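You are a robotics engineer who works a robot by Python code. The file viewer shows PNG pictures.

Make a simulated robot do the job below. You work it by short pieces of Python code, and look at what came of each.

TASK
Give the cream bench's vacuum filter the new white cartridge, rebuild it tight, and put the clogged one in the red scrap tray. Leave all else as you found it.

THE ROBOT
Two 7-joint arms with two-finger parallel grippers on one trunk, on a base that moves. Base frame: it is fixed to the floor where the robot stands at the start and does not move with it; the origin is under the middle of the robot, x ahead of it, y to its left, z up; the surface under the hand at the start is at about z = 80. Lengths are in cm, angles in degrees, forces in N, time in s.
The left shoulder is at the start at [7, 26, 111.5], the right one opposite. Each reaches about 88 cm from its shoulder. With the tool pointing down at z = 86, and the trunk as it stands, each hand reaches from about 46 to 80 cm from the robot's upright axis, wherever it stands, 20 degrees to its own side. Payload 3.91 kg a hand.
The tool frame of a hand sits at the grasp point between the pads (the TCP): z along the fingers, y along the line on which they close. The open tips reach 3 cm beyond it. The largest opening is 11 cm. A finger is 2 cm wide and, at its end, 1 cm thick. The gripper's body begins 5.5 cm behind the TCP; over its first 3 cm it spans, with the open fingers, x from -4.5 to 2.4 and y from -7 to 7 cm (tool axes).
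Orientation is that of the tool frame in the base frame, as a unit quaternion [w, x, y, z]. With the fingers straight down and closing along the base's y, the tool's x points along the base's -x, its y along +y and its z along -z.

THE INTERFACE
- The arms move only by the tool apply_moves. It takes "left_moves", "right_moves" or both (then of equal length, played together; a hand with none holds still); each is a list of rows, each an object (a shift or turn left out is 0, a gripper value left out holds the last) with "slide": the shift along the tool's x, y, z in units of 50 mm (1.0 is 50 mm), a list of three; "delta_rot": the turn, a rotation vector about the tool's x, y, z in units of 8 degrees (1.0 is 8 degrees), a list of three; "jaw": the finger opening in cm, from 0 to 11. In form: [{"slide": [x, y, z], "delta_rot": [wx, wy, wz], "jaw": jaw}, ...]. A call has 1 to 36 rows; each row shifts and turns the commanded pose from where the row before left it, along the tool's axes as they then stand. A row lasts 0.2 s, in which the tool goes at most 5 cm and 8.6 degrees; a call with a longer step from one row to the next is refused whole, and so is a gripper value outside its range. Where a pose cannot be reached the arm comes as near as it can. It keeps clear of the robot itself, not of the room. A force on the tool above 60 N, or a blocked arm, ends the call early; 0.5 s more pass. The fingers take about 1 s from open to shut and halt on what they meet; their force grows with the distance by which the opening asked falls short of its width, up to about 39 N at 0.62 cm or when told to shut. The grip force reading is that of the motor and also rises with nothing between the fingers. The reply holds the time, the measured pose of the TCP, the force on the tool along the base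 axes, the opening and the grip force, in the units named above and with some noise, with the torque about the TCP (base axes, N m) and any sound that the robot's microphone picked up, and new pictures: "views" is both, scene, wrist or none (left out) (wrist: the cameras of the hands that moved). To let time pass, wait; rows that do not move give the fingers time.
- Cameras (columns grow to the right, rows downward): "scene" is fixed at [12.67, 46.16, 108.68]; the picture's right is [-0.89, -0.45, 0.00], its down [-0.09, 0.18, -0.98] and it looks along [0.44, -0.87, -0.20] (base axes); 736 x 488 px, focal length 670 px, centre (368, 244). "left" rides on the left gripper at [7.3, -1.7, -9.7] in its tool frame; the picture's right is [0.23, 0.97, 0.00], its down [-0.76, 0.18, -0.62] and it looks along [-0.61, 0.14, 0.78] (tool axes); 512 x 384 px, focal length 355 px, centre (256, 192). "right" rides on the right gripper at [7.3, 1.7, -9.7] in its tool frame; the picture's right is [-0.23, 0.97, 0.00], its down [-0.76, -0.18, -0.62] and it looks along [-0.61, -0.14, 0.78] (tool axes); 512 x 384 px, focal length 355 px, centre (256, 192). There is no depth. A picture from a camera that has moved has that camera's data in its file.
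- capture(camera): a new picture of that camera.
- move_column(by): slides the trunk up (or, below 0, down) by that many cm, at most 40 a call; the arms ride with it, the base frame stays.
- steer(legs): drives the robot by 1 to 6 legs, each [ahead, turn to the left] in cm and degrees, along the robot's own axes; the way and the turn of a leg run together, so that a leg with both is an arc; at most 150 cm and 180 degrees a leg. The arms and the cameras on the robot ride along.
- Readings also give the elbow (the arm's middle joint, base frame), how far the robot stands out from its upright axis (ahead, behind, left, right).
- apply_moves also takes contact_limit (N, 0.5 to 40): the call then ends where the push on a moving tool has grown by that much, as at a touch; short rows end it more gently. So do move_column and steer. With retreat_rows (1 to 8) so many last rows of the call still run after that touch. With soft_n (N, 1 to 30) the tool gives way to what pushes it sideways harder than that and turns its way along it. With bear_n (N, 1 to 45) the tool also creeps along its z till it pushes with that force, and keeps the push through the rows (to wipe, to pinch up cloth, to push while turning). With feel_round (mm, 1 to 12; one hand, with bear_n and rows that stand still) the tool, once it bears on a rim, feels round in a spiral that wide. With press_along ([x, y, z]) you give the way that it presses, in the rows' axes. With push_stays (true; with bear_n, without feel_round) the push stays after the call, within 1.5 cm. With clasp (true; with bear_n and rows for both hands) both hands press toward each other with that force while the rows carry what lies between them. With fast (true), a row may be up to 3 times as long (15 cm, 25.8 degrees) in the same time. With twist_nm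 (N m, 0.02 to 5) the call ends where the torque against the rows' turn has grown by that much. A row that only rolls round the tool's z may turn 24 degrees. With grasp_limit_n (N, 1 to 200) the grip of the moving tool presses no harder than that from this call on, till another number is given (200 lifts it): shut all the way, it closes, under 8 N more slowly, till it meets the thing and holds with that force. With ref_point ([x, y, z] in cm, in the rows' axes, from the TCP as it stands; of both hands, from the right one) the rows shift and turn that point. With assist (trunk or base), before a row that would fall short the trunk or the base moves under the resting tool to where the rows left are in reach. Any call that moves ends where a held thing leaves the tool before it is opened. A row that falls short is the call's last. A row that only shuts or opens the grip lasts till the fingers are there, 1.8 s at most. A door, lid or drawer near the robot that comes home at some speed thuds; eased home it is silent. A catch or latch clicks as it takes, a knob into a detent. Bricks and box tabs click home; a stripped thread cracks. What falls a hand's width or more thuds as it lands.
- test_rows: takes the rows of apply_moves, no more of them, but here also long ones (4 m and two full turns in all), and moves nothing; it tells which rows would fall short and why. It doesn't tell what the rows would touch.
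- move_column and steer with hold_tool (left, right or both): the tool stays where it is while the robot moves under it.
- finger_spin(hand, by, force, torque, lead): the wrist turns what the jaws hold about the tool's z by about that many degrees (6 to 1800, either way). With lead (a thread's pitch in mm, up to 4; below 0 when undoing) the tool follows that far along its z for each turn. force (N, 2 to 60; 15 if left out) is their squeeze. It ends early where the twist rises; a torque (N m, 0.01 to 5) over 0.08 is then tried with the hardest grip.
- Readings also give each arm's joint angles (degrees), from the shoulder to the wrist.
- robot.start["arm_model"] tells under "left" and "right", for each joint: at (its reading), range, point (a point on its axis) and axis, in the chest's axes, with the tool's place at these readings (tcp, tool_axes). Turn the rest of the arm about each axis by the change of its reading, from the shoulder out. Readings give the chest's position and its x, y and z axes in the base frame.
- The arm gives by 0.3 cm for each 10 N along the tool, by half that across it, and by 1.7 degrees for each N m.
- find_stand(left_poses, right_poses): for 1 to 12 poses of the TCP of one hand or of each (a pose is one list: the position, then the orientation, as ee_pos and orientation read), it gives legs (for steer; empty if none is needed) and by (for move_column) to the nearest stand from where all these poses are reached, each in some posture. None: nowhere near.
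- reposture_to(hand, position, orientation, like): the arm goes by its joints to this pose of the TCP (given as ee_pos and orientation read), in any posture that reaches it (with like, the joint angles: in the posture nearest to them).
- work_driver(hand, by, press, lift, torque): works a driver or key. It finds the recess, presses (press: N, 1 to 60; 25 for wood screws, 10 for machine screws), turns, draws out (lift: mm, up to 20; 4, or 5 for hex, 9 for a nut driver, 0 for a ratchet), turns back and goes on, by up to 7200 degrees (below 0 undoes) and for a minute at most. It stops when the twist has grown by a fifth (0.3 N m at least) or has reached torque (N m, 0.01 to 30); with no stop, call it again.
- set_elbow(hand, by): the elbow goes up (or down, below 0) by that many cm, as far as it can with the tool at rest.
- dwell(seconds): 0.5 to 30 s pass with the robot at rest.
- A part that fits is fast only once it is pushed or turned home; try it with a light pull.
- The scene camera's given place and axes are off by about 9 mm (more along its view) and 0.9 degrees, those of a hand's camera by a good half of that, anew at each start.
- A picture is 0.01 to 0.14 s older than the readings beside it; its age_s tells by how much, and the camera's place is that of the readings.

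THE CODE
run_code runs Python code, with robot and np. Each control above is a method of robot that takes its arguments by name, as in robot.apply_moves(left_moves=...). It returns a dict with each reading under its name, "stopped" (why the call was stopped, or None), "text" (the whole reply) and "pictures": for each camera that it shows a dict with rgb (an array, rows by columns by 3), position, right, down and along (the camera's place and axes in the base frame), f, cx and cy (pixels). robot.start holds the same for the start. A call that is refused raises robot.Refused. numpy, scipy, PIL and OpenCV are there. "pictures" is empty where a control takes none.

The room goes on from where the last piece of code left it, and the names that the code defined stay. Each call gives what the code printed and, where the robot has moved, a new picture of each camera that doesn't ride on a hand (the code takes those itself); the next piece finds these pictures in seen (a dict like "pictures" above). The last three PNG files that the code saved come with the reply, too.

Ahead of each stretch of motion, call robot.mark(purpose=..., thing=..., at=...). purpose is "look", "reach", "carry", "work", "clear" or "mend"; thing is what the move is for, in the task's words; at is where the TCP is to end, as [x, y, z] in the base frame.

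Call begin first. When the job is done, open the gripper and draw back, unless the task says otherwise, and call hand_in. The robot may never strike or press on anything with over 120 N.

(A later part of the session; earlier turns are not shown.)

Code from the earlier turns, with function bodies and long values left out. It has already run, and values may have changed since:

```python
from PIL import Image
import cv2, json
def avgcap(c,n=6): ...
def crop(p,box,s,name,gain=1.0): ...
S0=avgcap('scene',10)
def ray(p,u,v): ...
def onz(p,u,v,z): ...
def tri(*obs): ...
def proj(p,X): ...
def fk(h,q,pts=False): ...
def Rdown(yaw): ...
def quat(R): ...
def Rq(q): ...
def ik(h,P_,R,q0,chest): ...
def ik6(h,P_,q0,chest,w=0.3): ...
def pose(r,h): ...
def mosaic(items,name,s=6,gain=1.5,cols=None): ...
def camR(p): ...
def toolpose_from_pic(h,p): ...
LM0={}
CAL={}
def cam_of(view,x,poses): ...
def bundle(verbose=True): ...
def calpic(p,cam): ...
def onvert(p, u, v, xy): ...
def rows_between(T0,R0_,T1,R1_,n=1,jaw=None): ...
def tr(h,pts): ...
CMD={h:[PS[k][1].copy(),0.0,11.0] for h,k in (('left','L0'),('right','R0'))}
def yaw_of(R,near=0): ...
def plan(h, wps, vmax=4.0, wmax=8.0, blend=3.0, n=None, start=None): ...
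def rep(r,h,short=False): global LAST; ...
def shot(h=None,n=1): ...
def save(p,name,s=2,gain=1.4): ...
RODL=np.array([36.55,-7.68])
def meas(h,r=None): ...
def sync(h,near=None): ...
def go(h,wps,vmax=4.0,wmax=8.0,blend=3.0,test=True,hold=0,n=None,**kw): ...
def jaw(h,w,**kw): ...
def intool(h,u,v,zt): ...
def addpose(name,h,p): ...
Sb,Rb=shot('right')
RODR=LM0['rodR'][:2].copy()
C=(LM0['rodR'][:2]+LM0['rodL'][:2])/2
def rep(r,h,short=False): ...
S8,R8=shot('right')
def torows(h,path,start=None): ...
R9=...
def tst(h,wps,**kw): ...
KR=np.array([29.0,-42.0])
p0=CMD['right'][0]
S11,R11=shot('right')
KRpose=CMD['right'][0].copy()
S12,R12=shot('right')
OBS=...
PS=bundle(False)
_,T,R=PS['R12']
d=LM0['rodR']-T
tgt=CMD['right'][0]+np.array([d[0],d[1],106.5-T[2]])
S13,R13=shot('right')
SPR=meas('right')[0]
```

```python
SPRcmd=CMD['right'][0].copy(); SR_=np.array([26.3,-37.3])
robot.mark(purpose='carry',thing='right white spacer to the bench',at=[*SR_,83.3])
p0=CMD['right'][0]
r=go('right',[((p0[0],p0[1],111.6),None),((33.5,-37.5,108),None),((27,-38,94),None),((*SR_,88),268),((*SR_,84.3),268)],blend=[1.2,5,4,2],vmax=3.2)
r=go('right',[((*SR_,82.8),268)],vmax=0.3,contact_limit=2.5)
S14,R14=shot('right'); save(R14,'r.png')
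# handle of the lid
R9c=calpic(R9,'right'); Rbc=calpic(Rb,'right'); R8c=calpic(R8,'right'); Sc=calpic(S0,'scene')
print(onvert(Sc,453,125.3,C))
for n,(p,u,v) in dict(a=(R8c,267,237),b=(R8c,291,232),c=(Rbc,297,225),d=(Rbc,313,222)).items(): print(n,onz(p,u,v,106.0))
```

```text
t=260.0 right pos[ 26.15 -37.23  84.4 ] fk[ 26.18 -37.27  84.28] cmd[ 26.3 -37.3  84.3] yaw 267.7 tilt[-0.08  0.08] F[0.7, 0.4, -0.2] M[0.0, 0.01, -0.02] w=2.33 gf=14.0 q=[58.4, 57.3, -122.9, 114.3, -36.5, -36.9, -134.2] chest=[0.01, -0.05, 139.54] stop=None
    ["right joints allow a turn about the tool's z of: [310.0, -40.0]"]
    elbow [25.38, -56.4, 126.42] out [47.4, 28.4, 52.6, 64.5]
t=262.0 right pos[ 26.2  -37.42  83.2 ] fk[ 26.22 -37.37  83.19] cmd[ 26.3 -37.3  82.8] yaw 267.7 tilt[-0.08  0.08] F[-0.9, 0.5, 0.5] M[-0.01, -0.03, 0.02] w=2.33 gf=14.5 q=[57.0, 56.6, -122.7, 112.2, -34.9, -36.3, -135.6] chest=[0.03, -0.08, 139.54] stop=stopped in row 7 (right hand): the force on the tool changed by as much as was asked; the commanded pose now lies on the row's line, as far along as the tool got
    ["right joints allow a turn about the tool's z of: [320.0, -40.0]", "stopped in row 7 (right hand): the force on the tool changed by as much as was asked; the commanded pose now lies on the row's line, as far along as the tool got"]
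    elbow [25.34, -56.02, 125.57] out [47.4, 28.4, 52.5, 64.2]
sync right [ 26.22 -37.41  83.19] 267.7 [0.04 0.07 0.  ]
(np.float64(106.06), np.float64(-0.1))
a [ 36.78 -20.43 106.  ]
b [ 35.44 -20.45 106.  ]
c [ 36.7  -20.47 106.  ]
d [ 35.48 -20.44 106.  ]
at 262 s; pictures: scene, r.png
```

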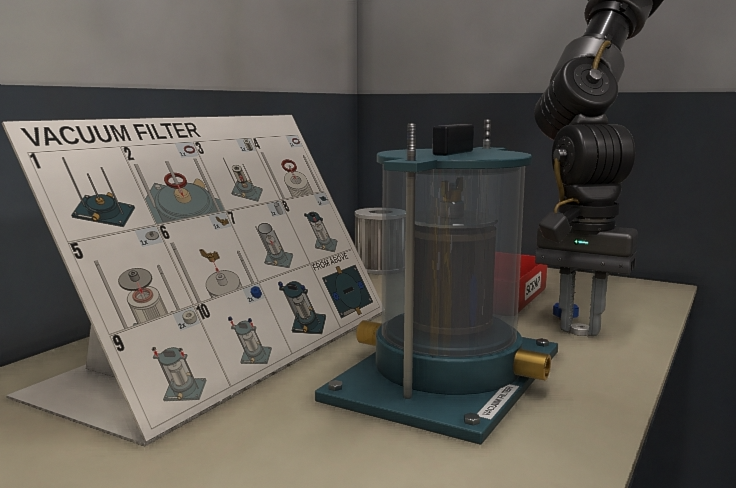

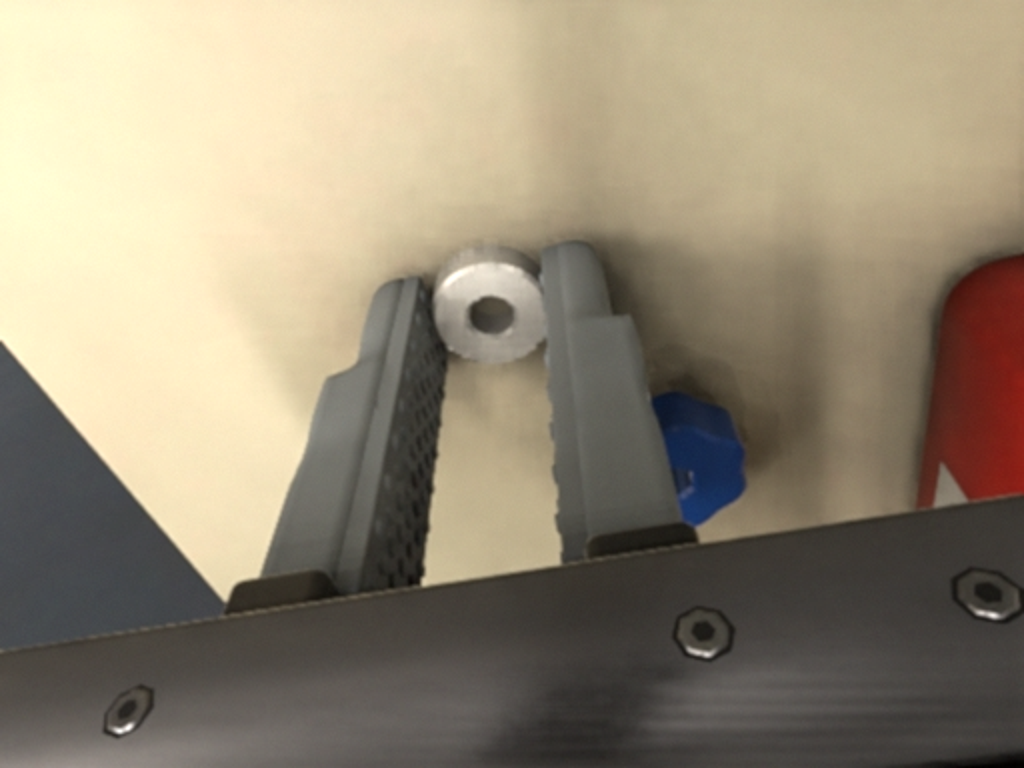

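```python
SRpose=CMD['right'][0].copy(); C=(LM0['rodR'][:2]+LM0['rodL'][:2])/2; print(C)
robot.mark(purpose='clear',thing='right white spacer',at=[*SR_,87])
jaw('right',3.6)
robot.mark(purpose='reach',thing='lid of the vacuum filter',at=[*C,106.7])
r=go('right',[((*SRpose[:2],88.5),None),((27.5,-38,95),None),((33.5,-37,111.5),None),((*C,111.8),267.9,3.6),((*C,106.7),267.9,3.0)],blend=[2,4,4,3],vmax=3.2,hold=1)
S15,R15=shot('right'); save(R15,'r.png');crop(S15,(360,50,540,180),7,'s.png',1.6)
```

```text
[ 36.2  -17.04]
t=262.8 right pos[ 26.22 -37.43  83.19] fk[ 26.25 -37.34  83.17] cmd[ 26.22 -37.41  83.19] yaw 267.7 tilt[-0.08  0.08] F[0.3, -1.2, -1.1] M[0.0, -0.01, 0.01] w=3.61 gf=0.0 q=[57.0, 56.5, -122.7, 112.1, -34.9, -36.3, -135.6] chest=[0.0, -0.05, 139.54] stop=None
    ['left_mean force: [-0.08, 0.2, -0.11]', 'right_mean force: [-0.28, -0.23, 0.16]', "right joints allow a turn about the tool's z of: [320.0, -40.0]"]
    elbow [25.51, -55.92, 125.72] out [47.4, 28.4, 52.6, 64.2]
t=267.5 right pos[ 36.44 -17.05 106.73] fk[ 36.41 -16.92 106.67] cmd[ 36.2  -17.04 106.7 ] yaw 268.1 tilt[ 0.16 -0.16] F[-0.1, 0.1, 0.4] M[-0.01, 0.02, -0.03] w=3.09 gf=0.1 q=[97.3, 21.1, -117.6, 133.0, -66.9, -11.6, -70.3] chest=[0.05, 0.01, 139.7] stop=None
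    ["right joints allow a turn about the tool's z of: [240.0, -100.0]"]
    elbow [43.4, -37.19, 142.7] out [49.9, 28.4, 52.6, 44.8]
at 268 s; pictures: scene, r.png, s.png
```

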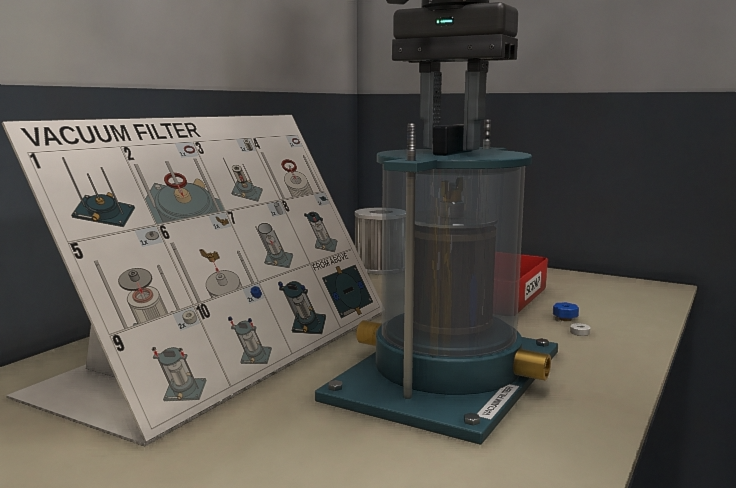

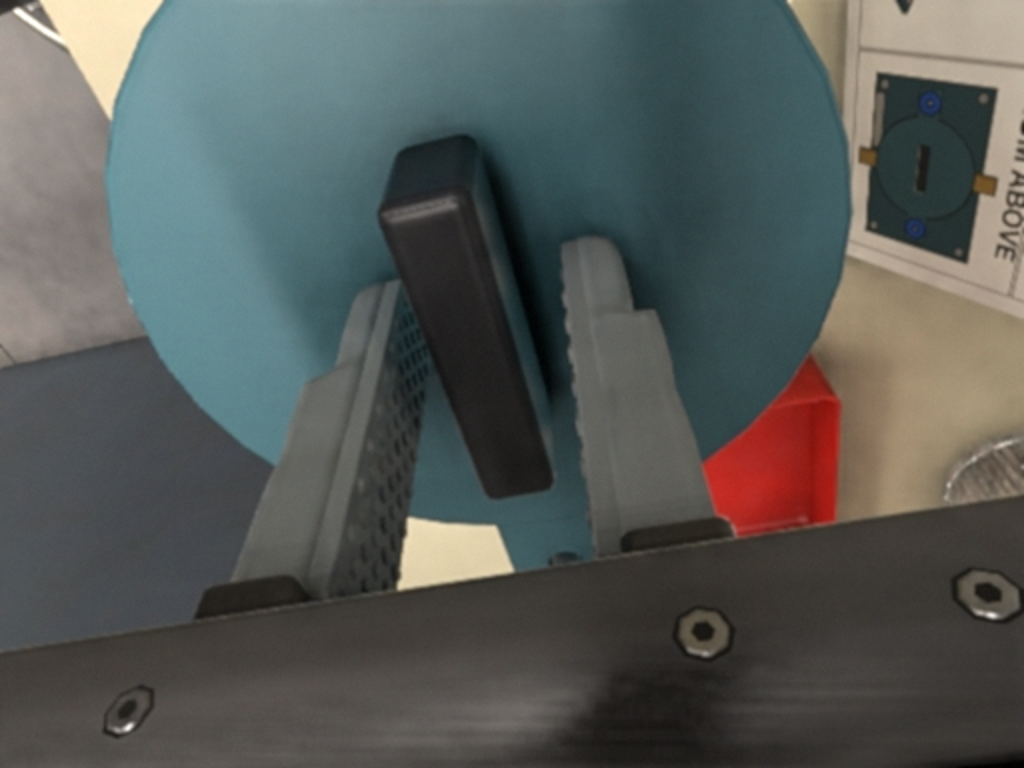

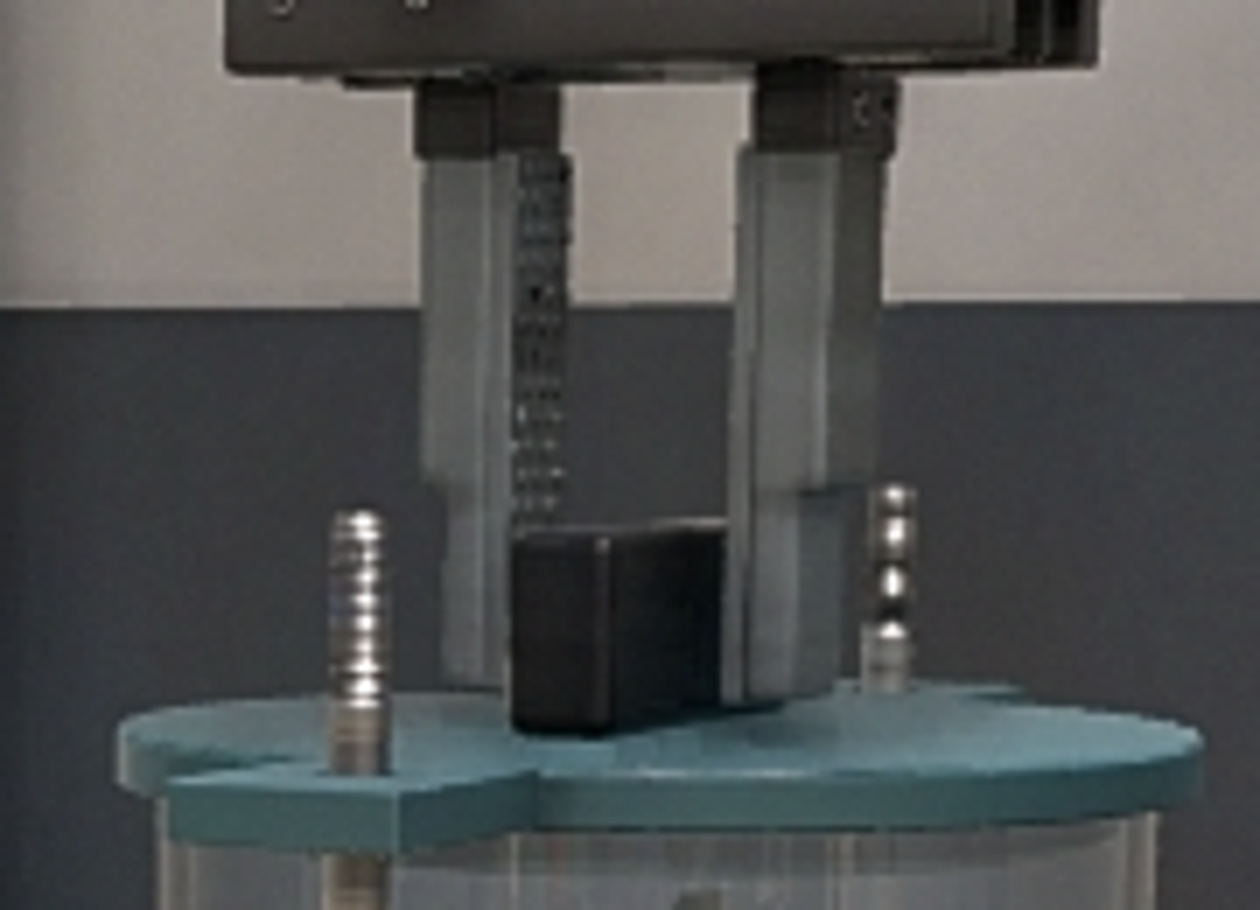

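```python
T,R=meas('right'); zt=T[2]-105.95
pts=np.array([intool('right',u,v,zt) for u,v in [(189.5,106),(233,96),(244,249),(276.5,244)]]); print(T,pts,pts.mean(0))
a=(pts[0]+pts[1]-pts[2]-pts[3]); print('angle',np.degrees(np.arctan2(a[1],a[0])))
d=R@np.r_[pts.mean(0)[:2],0]; print(d)
assert np.abs(d).max()<0.35
tgt=CMD['right'][0]+np.array([d[0],d[1],0])
r=go('right',[(tgt,267.8,1.9)],vmax=0.6)
r=jaw('right',0,grasp_limit_n=200)
LIDgrip=meas('right'); LIDcmd=[CMD['right'][0].copy(),CMD['right'][1]]; print(LIDgrip[0])
S16,R16=shot('right')
robot.mark(purpose='carry',thing='lid of the vacuum filter: lift off the rods',at=[*C,112.6])
r=go('right',[(tgt+[0,0,5.8],None)],vmax=0.8,contact_limit=15,hold=2)
S17,R17=shot('right'); save(R17,'r.png');crop(S17,(360,40,560,240),6,'s.png',1.6)
```

```text
[ 36.38 -17.04 106.68] [[ 3.32 -0.91  0.73]
 [ 3.31  0.49  0.73]
 [-3.35 -0.94  0.73]
 [-3.38  0.45  0.73]] [-0.03 -0.23  0.73]
angle 0.3381545835809576
[-0.23 -0.02 -0.  ]
t=268.4 right pos[ 36.06 -16.99 106.79] fk[ 36.07 -16.86 106.76] cmd[ 35.97 -17.06 106.7 ] yaw 268.1 tilt[ 0.16 -0.16] F[1.2, 0.7, -0.1] M[0.02, -0.02, 0.02] w=1.9 gf=0.2 q=[97.3, 21.0, -117.5, 133.7, -67.0, -11.8, -69.5] chest=[0.04, 0.06, 139.7] stop=None
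    ["right joints allow a turn about the tool's z of: [240.0, -100.0]"]
    elbow [43.17, -37.03, 142.89] out [49.9, 28.4, 52.6, 44.7]
t=269.0 right pos[ 36.06 -16.97 106.78] fk[ 36.05 -16.81 106.7 ] cmd[ 35.97 -17.06 106.7 ] yaw 268.1 tilt[ 0.16 -0.16] F[0.6, -0.4, 0.3] M[-0.02, -0.05, 0.0] w=1.59 gf=38.6 q=[97.2, 20.9, -117.5, 133.6, -67.0, -11.8, -69.4] chest=[0.04, 0.05, 139.7] stop=None
    ['left_mean force: [-0.14, -0.07, -0.18]', 'right_mean force: [0.26, -0.03, 0.35]', "right joints allow a turn about the tool's z of: [240.0, -100.0]"]
    elbow [43.17, -37.03, 142.89] out [49.9, 28.4, 52.6, 44.7]
[ 36.07 -16.92 106.78]
t=272.1 right pos[ 35.91 -16.9  112.44] fk[ 36.06 -16.89 112.53] cmd[ 35.97 -17.06 112.5 ] yaw 268.1 tilt[-0.   -0.16] F[0.4, -0.1, -5.3] M[0.0, 0.04, 0.01] w=1.59 gf=39.0 q=[105.3, 22.2, -112.9, 138.3, -68.3, -2.9, -65.4] chest=[0.1, 0.03, 139.7] stop=None
    ['left_mean force: [-0.21, -0.28, 0.11]', 'right_mean force: [0.37, 0.05, -6.2]', "right joints allow a turn about the tool's z of: [230.0, -100.0]"]
    elbow [42.11, -38.17, 147.98] out [49.1, 28.4, 52.6, 45.5]
at 272 s; pictures: scene, r.png, s.png
```

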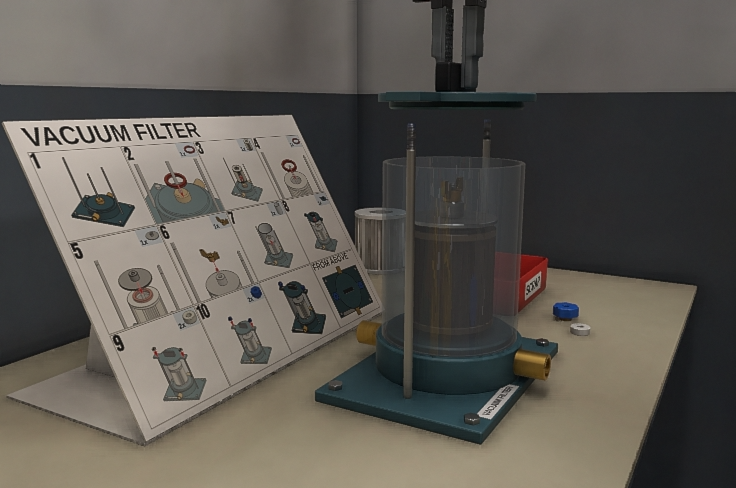

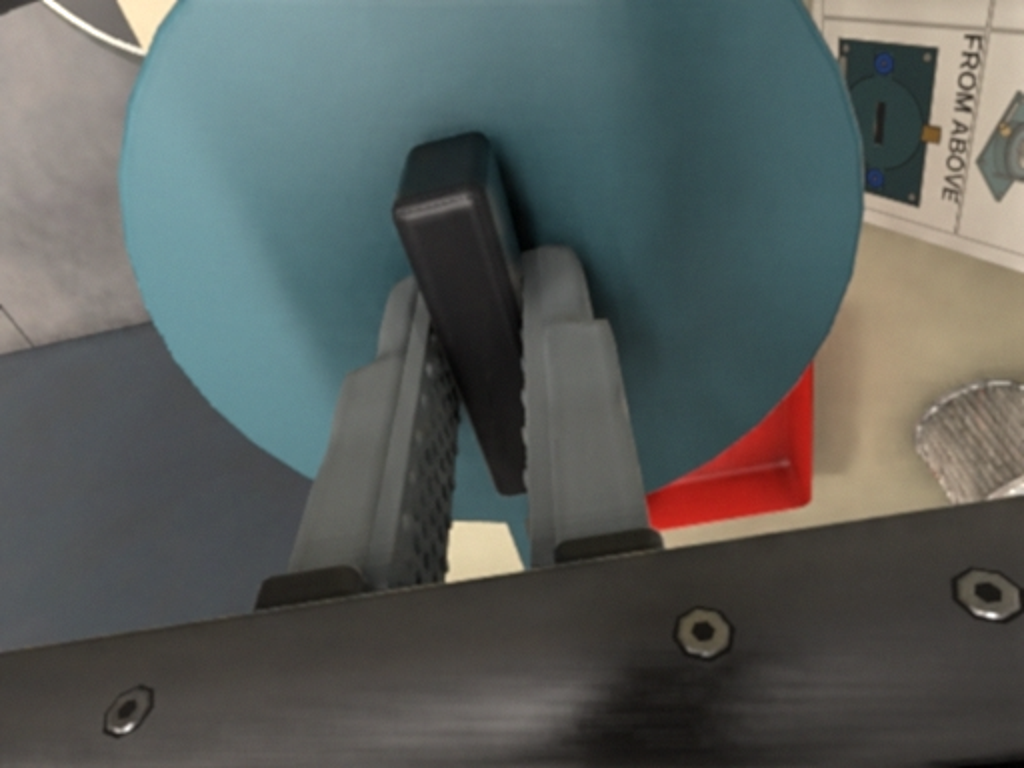

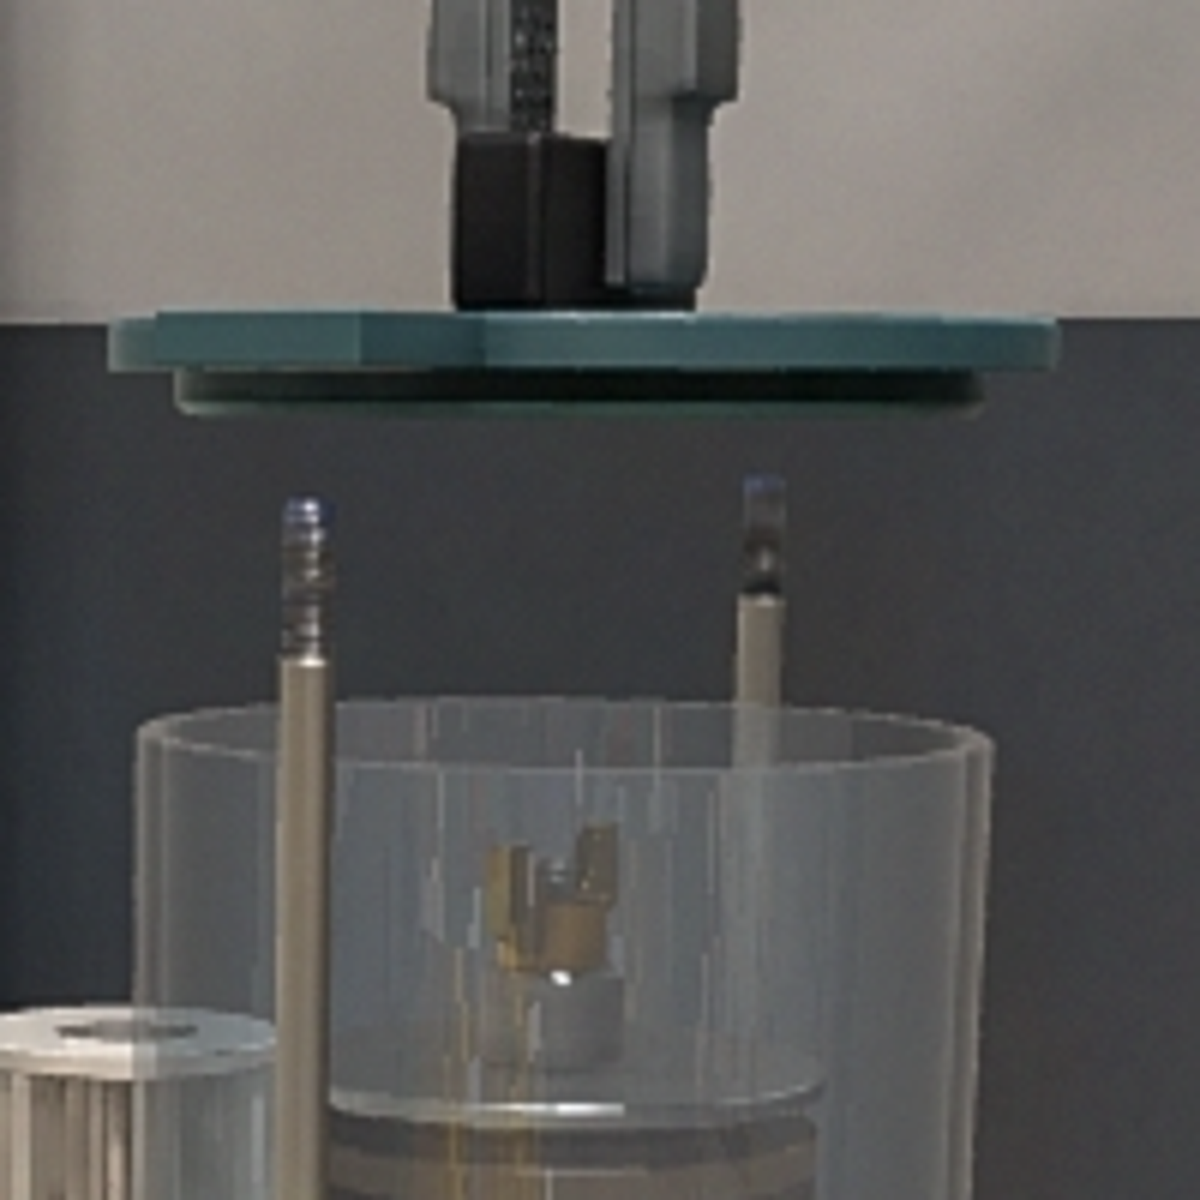

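```python
LP=np.array([27.5,8.5])
robot.mark(purpose='carry',thing='lid of the vacuum filter to the bench',at=[*LP,84.7])
r=go('right',[((33,6,112.8),None),((*LP,98),None),((*LP,85.8),None)],blend=[6,5],vmax=3.0)
r=go('right',[((*LP,84.0),None)],vmax=0.3,contact_limit=6)
S18,R18=shot('right'); save(R18,'r.png')
```

```text
t=276.4 right pos[27.33  8.68 86.08] fk[27.39  8.63 86.09] cmd[27.5  8.5 85.8] yaw 268.1 tilt[ 0.16 -0.16] F[-0.1, 1.0, -5.6] M[0.03, 0.0, -0.01] w=1.59 gf=38.8 q=[60.9, -19.2, -119.6, 83.0, -67.7, -25.0, -73.6] chest=[0.07, -0.01, 139.76] stop=None
    ["right joints allow a turn about the tool's z of: [250.0, -40.0]"]
    elbow [36.59, -10.79, 121.63] out [47.4, 28.4, 52.6, 33.2]
t=278.3 right pos[27.43  8.48 85.08] fk[27.42  8.58 85.03] cmd[27.5  8.5 84. ] yaw 268.1 tilt[ 0.16 -0.16] F[-0.3, 0.2, -6.4] M[0.04, 0.03, 0.01] w=1.59 gf=39.2 q=[57.6, -17.8, -116.9, 80.5, -69.1, -27.7, -77.6] chest=[0.09, -0.01, 139.74] stop=stopped in row 7 (right hand): the force on the tool changed by as much as was asked; the commanded pose now lies on the row's line, as far along as the tool got
    ["right joints allow a turn about the tool's z of: [260.0, -60.0]", "stopped in row 7 (right hand): the force on the tool changed by as much as was asked; the commanded pose now lies on the row's line, as far along as the tool got"]
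    elbow [35.88, -11.76, 119.43] out [47.4, 28.4, 52.6, 33.1]
sync right [27.44  8.55 85.06] 268.1 [-0.11 -0.1   0.  ]
at 278 s; pictures: scene, r.png
```

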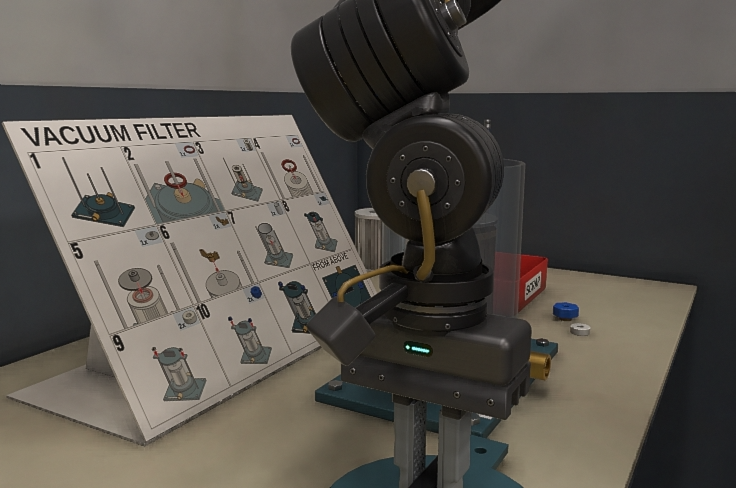

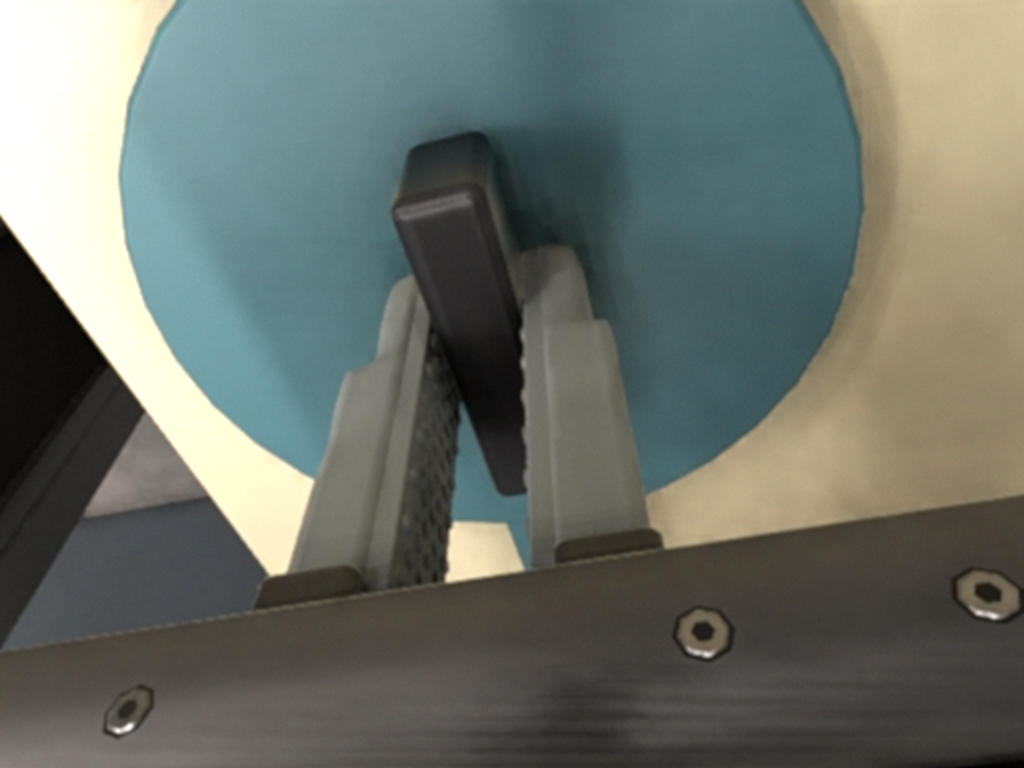

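```python
r=go('right',[(CMD['right'][0]+[0,0,-0.2],None)],vmax=0.3,hold=2)
def segdist(a,b,c,d,n=25):
    t=np.linspace(0,1,n)[:,None]; P1=a+(b-a)*t; P2=c+(d-c)*t
    return np.linalg.norm(P1[:,None]-P2[None],axis=2).min()
OBST={'rodL':(np.r_[RODL,81],np.r_[RODL,106.5],0.4),'rodR':(np.r_[RODR,81],np.r_[RODR,106.5],0.4)}
def links(h,q,chest):
    p,R,pts=fk(h,q,True); pts=[x+chest for x in pts]; p=p+chest; s=1 if h=='right' else -1
    L={'upper':(pts[1],pts[3],6.5),'elbow':(pts[3],pts[3],7.7),'fore':(pts[3],pts[4],5.5),'wrist':(pts[4],pts[5],5.5),'neck':(pts[5],p-R[:,2]*13,4.2),
       'body':(p+R@[-1,-4.5,-8.5],p+R@[-1,4.5,-8.5],3.7),'cam':(p+R@[7.6,1.7*s,-10.3],p+R@[4,0,-13],2.6)}
    return L
def check(h,wps,extra={},verbose=False,**kw):
    path=plan(h,wps,**kw); q=np.array(LAST[h+'_joint angles'],float); chest=np.array(LAST['chest position']); ob=dict(OBST,**extra); worst={}; ey=0; mgm=99
    for w in path:
        q6,e,mg,y0,el=ik6(h,w[:3],q,chest); j7=(y0-w[3]) if h=='right' else (w[3]-y0); j7=j7+360*round((q[6]-j7)/360); q=np.r_[q6,j7]
        ey=min(ey,el[1]); mgm=min(mgm,mg,172-abs(j7))
        for ln,(a,b,r_) in links(h,q,chest).items():
            for on,(c,d,r2) in ob.items():
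                dd=segdist(a,b,c,d)-r_-r2
                if dd<worst.get((ln,on),(99,))[0]: worst[(ln,on)]=(round(dd,1),np.round(w[:3]))
        if verbose: print(np.round(w[:4]),np.round(q),round(e,2))
    print('elbow y min',round(ey,1),'joint margin',round(mgm),'end q',np.round(q),{k:v for k,v in worst.items() if v[0]<5})
L_=links('right',LAST['right_joint angles'],np.array(LAST['chest position']))
print({k:round(segdist(a,b,*OBST['rodL'][:2])-r_-0.4,1) for k,(a,b,r_) in L_.items()})
Sc=calpic(S0,'scene')
for n,(u,v) in dict(tL=(360+137/6,40+733/6),tR=(360+994/6,40+745/6),tiL=(360+163/6,40+740/6),tiR=(360+963/6,40+745/6)).items(): print(n,onvert(Sc,u,v,C))
```

```text
t=279.2 right pos[27.41  8.43 85.08] fk[27.38  8.52 85.02] cmd[27.44  8.55 84.86] yaw 268.2 tilt[0. 0.] F[-1.1, 0.7, -2.8] M[-0.07, -0.13, 0.02] w=1.59 gf=39.4 q=[57.6, -17.7, -116.9, 80.5, -69.0, -27.6, -77.8] chest=[0.02, -0.03, 139.75] stop=None
    ['left_mean force: [0.28, 0.12, -0.06]', 'right_mean force: [-0.73, 0.19, -0.51]', "right joints allow a turn about the tool's z of: [260.0, -60.0]"]
    elbow [35.9, -11.74, 119.43] out [47.4, 28.4, 52.6, 33.1]
{'upper': np.float64(7.0), 'elbow': np.float64(5.8), 'fore': np.float64(5.0), 'wrist': np.float64(12.2), 'neck': np.float64(14.0), 'body': np.float64(11.7), 'cam': np.float64(19.1)}
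tL (np.float64(102.44), np.float64(-6.97))
tR (np.float64(102.43), np.float64(7.0))
tiL (np.float64(102.32), np.float64(-6.54))
tiR (np.float64(102.41), np.float64(6.51))
at 279 s; pictures: scene
```

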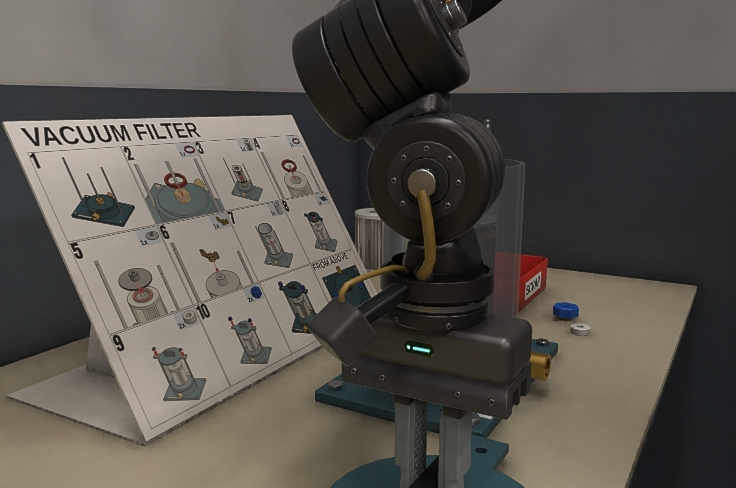

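```python
LIDpark=meas('right')[0]; print(LIDpark)
ex=np.array([np.cos(np.radians(-2.1)),np.sin(np.radians(-2.1))])
TW=C+6.75*ex
robot.mark(purpose='clear',thing='lid of the vacuum filter',at=[*LP,90])
p0=CMD['right'][0]
wps=[((p0[0],p0[1],92),None),((31,6,105),None),((38,0,112.5),None),((*TW,112),267.9,2.6),((*TW,106.5),267.9,2.6)]
check('right',wps,blend=[3,5,5,3],vmax=3.5)
jaw('right',3.1)
robot.mark(purpose='reach',thing='clear tube of the vacuum filter',at=[*TW,101.2])
r=go('right',wps,blend=[3,5,5,3],vmax=3.5,hold=1)
S19,R19=shot('right'); save(R19,'r.png');crop(S19,(320,60,540,240),6,'s.png',1.6)
```

```text
[27.42  8.5  85.06]
elbow y min -38.2 joint margin 3 end q [  99.   23. -119.  120.  -63.   -5.  -84.] {}
t=279.7 right pos[27.36  8.53 84.64] fk[27.35  8.47 84.79] cmd[27.44  8.55 84.86] yaw 267.9 tilt[ 0.08 -0.08] F[-0.7, 0.2, -0.2] M[-0.03, -0.04, -0.01] w=3.11 gf=0.0 q=[57.3, -17.7, -117.0, 80.1, -68.9, -27.7, -77.7] chest=[0.03, -0.03, 139.74] stop=None
    ['left_mean force: [-0.23, 0.22, -0.19]', 'right_mean force: [0.23, -0.29, 1.62]', "right joints allow a turn about the tool's z of: [260.0, -60.0]"]
    elbow [35.9, -11.79, 119.38] out [47.4, 28.4, 52.6, 33.1]
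t=283.9 right pos[ 42.92 -17.38 106.27] fk[ 42.8  -17.26 106.18] cmd[ 42.94 -17.29 106.5 ] yaw 267.7 tilt[0.24 0.08] F[0.5, -0.4, -0.9] M[-0.02, -0.01, 0.01] w=2.57 gf=0.0 q=[96.1, 23.8, -115.1, 119.6, -67.5, -6.2, -84.4] chest=[-0.01, -0.03, 139.56] stop=None
    ["right joints allow a turn about the tool's z of: [250.0, -90.0]"]
    elbow [42.8, -38.69, 142.24] out [48.8, 28.4, 52.5, 46.0]
at 284 s; pictures: scene, r.png, s.png
```

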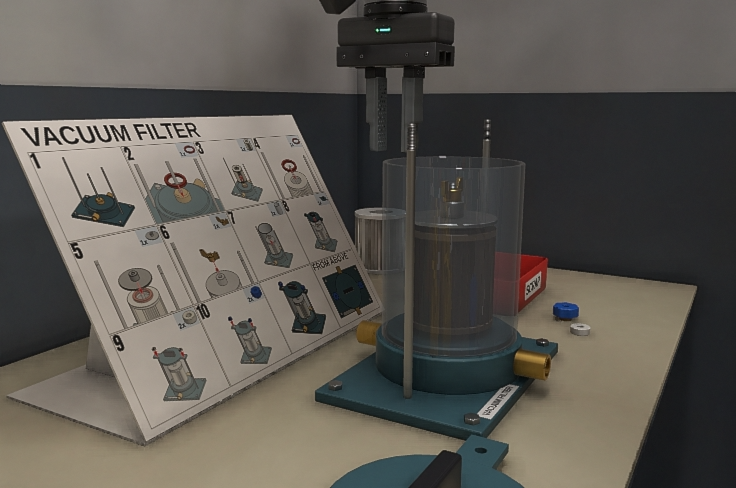

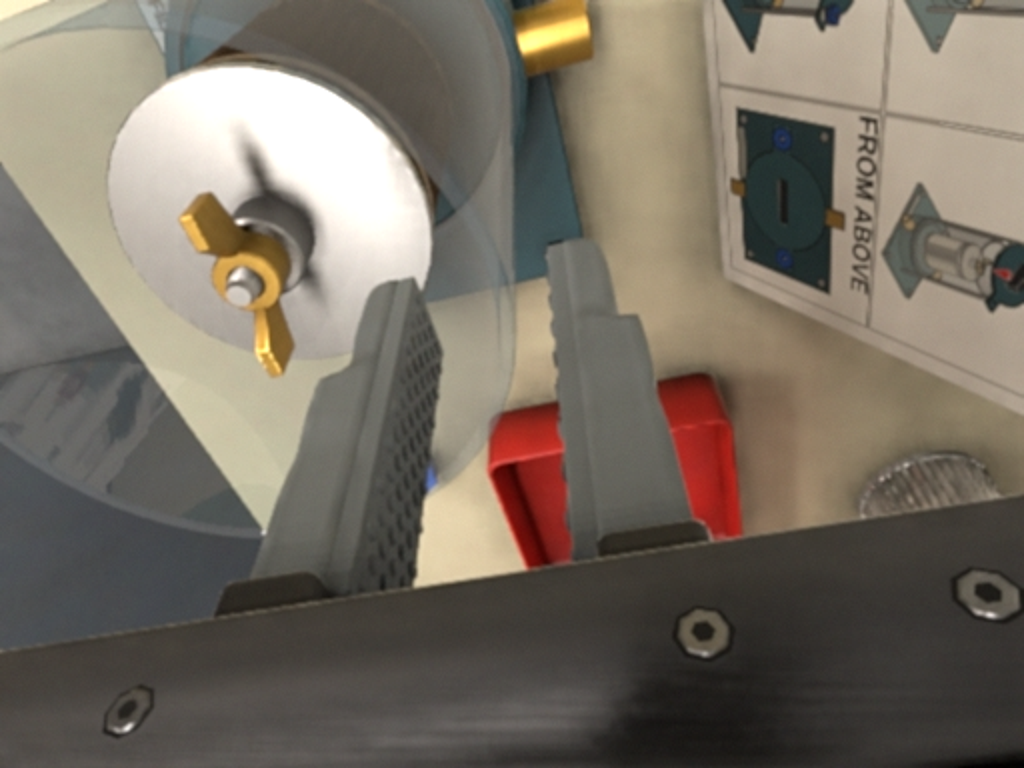

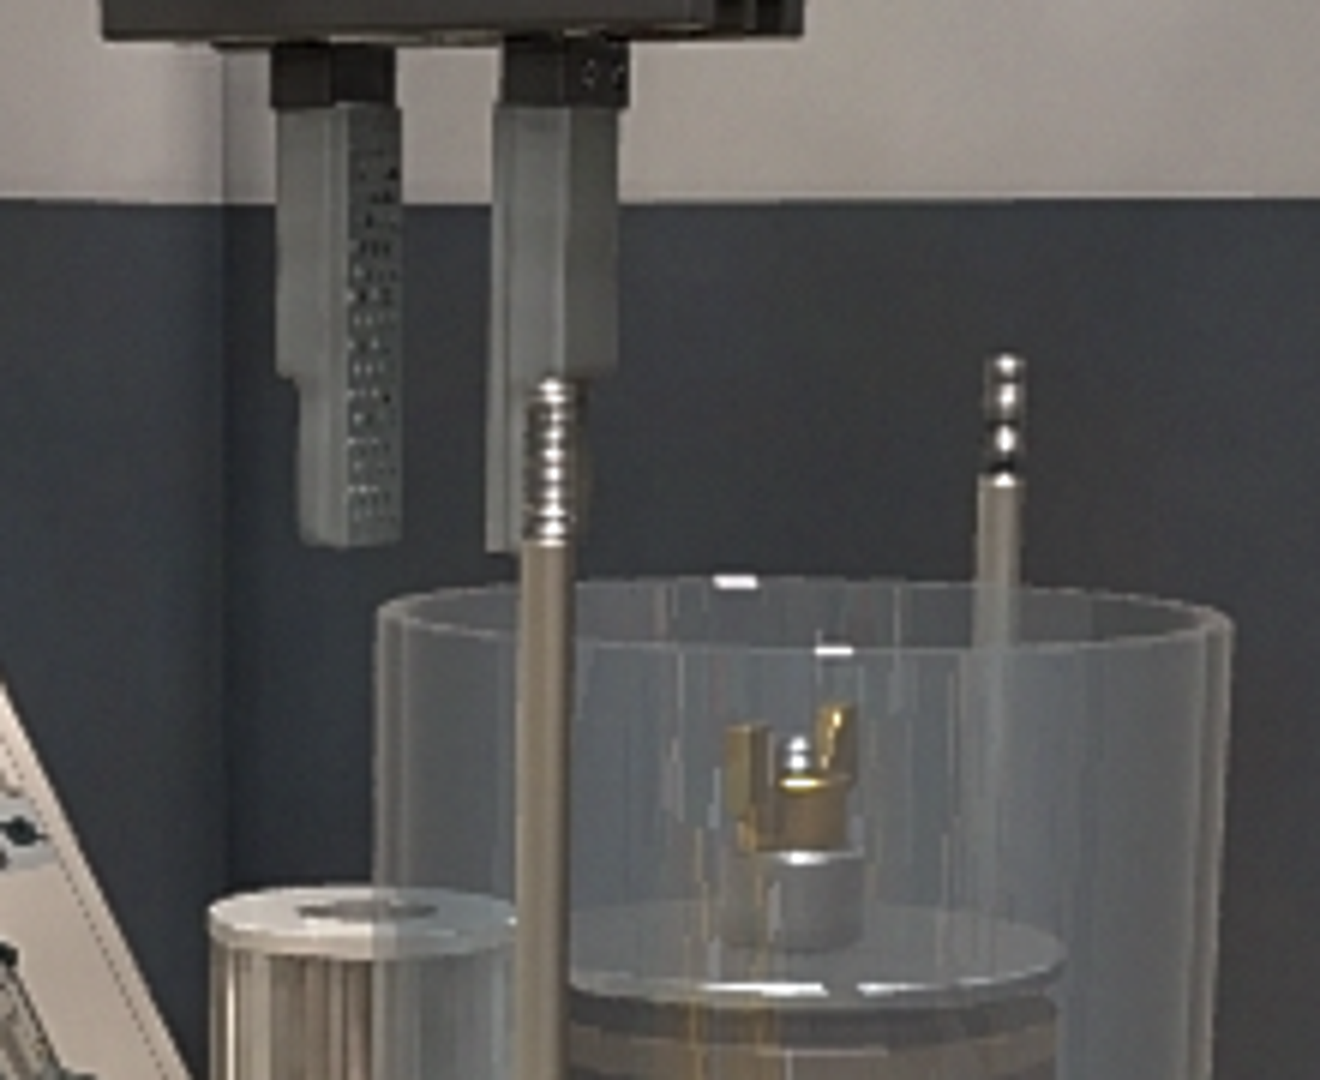

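```python
addpose('R19','right',R19)
mosaic([(R19,(120,142),50),(S19,(452,192),24),(R19,(250,160),40)],'m.png',s=8,gain=1.2,cols=2)
R19c=calpic(R19,'right')
th=np.radians(np.arange(0,360,3)); a=cv2.resize(R19['rgb'],None,fx=3,fy=3,interpolation=cv2.INTER_CUBIC)
def circ(a,p,c,r_,z,s,col=(255,0,0),off=(0,0)):
    for u,v in proj(p,np.c_[c[0]+r_*np.cos(th),c[1]+r_*np.sin(th),np.full(len(th),z)]): cv2.circle(a,(int((u-off[0])*s),int((v-off[1])*s)),1,col,-1)
circ(a,R19c,C,7,102.45,3);circ(a,R19c,C,6.5,102.45,3);circ(a,R19c,C,4.5,97.2,3,(0,255,0))
Image.fromarray(a).save('o.png')
```

```text
at 284 s; pictures: m.png, o.png
```

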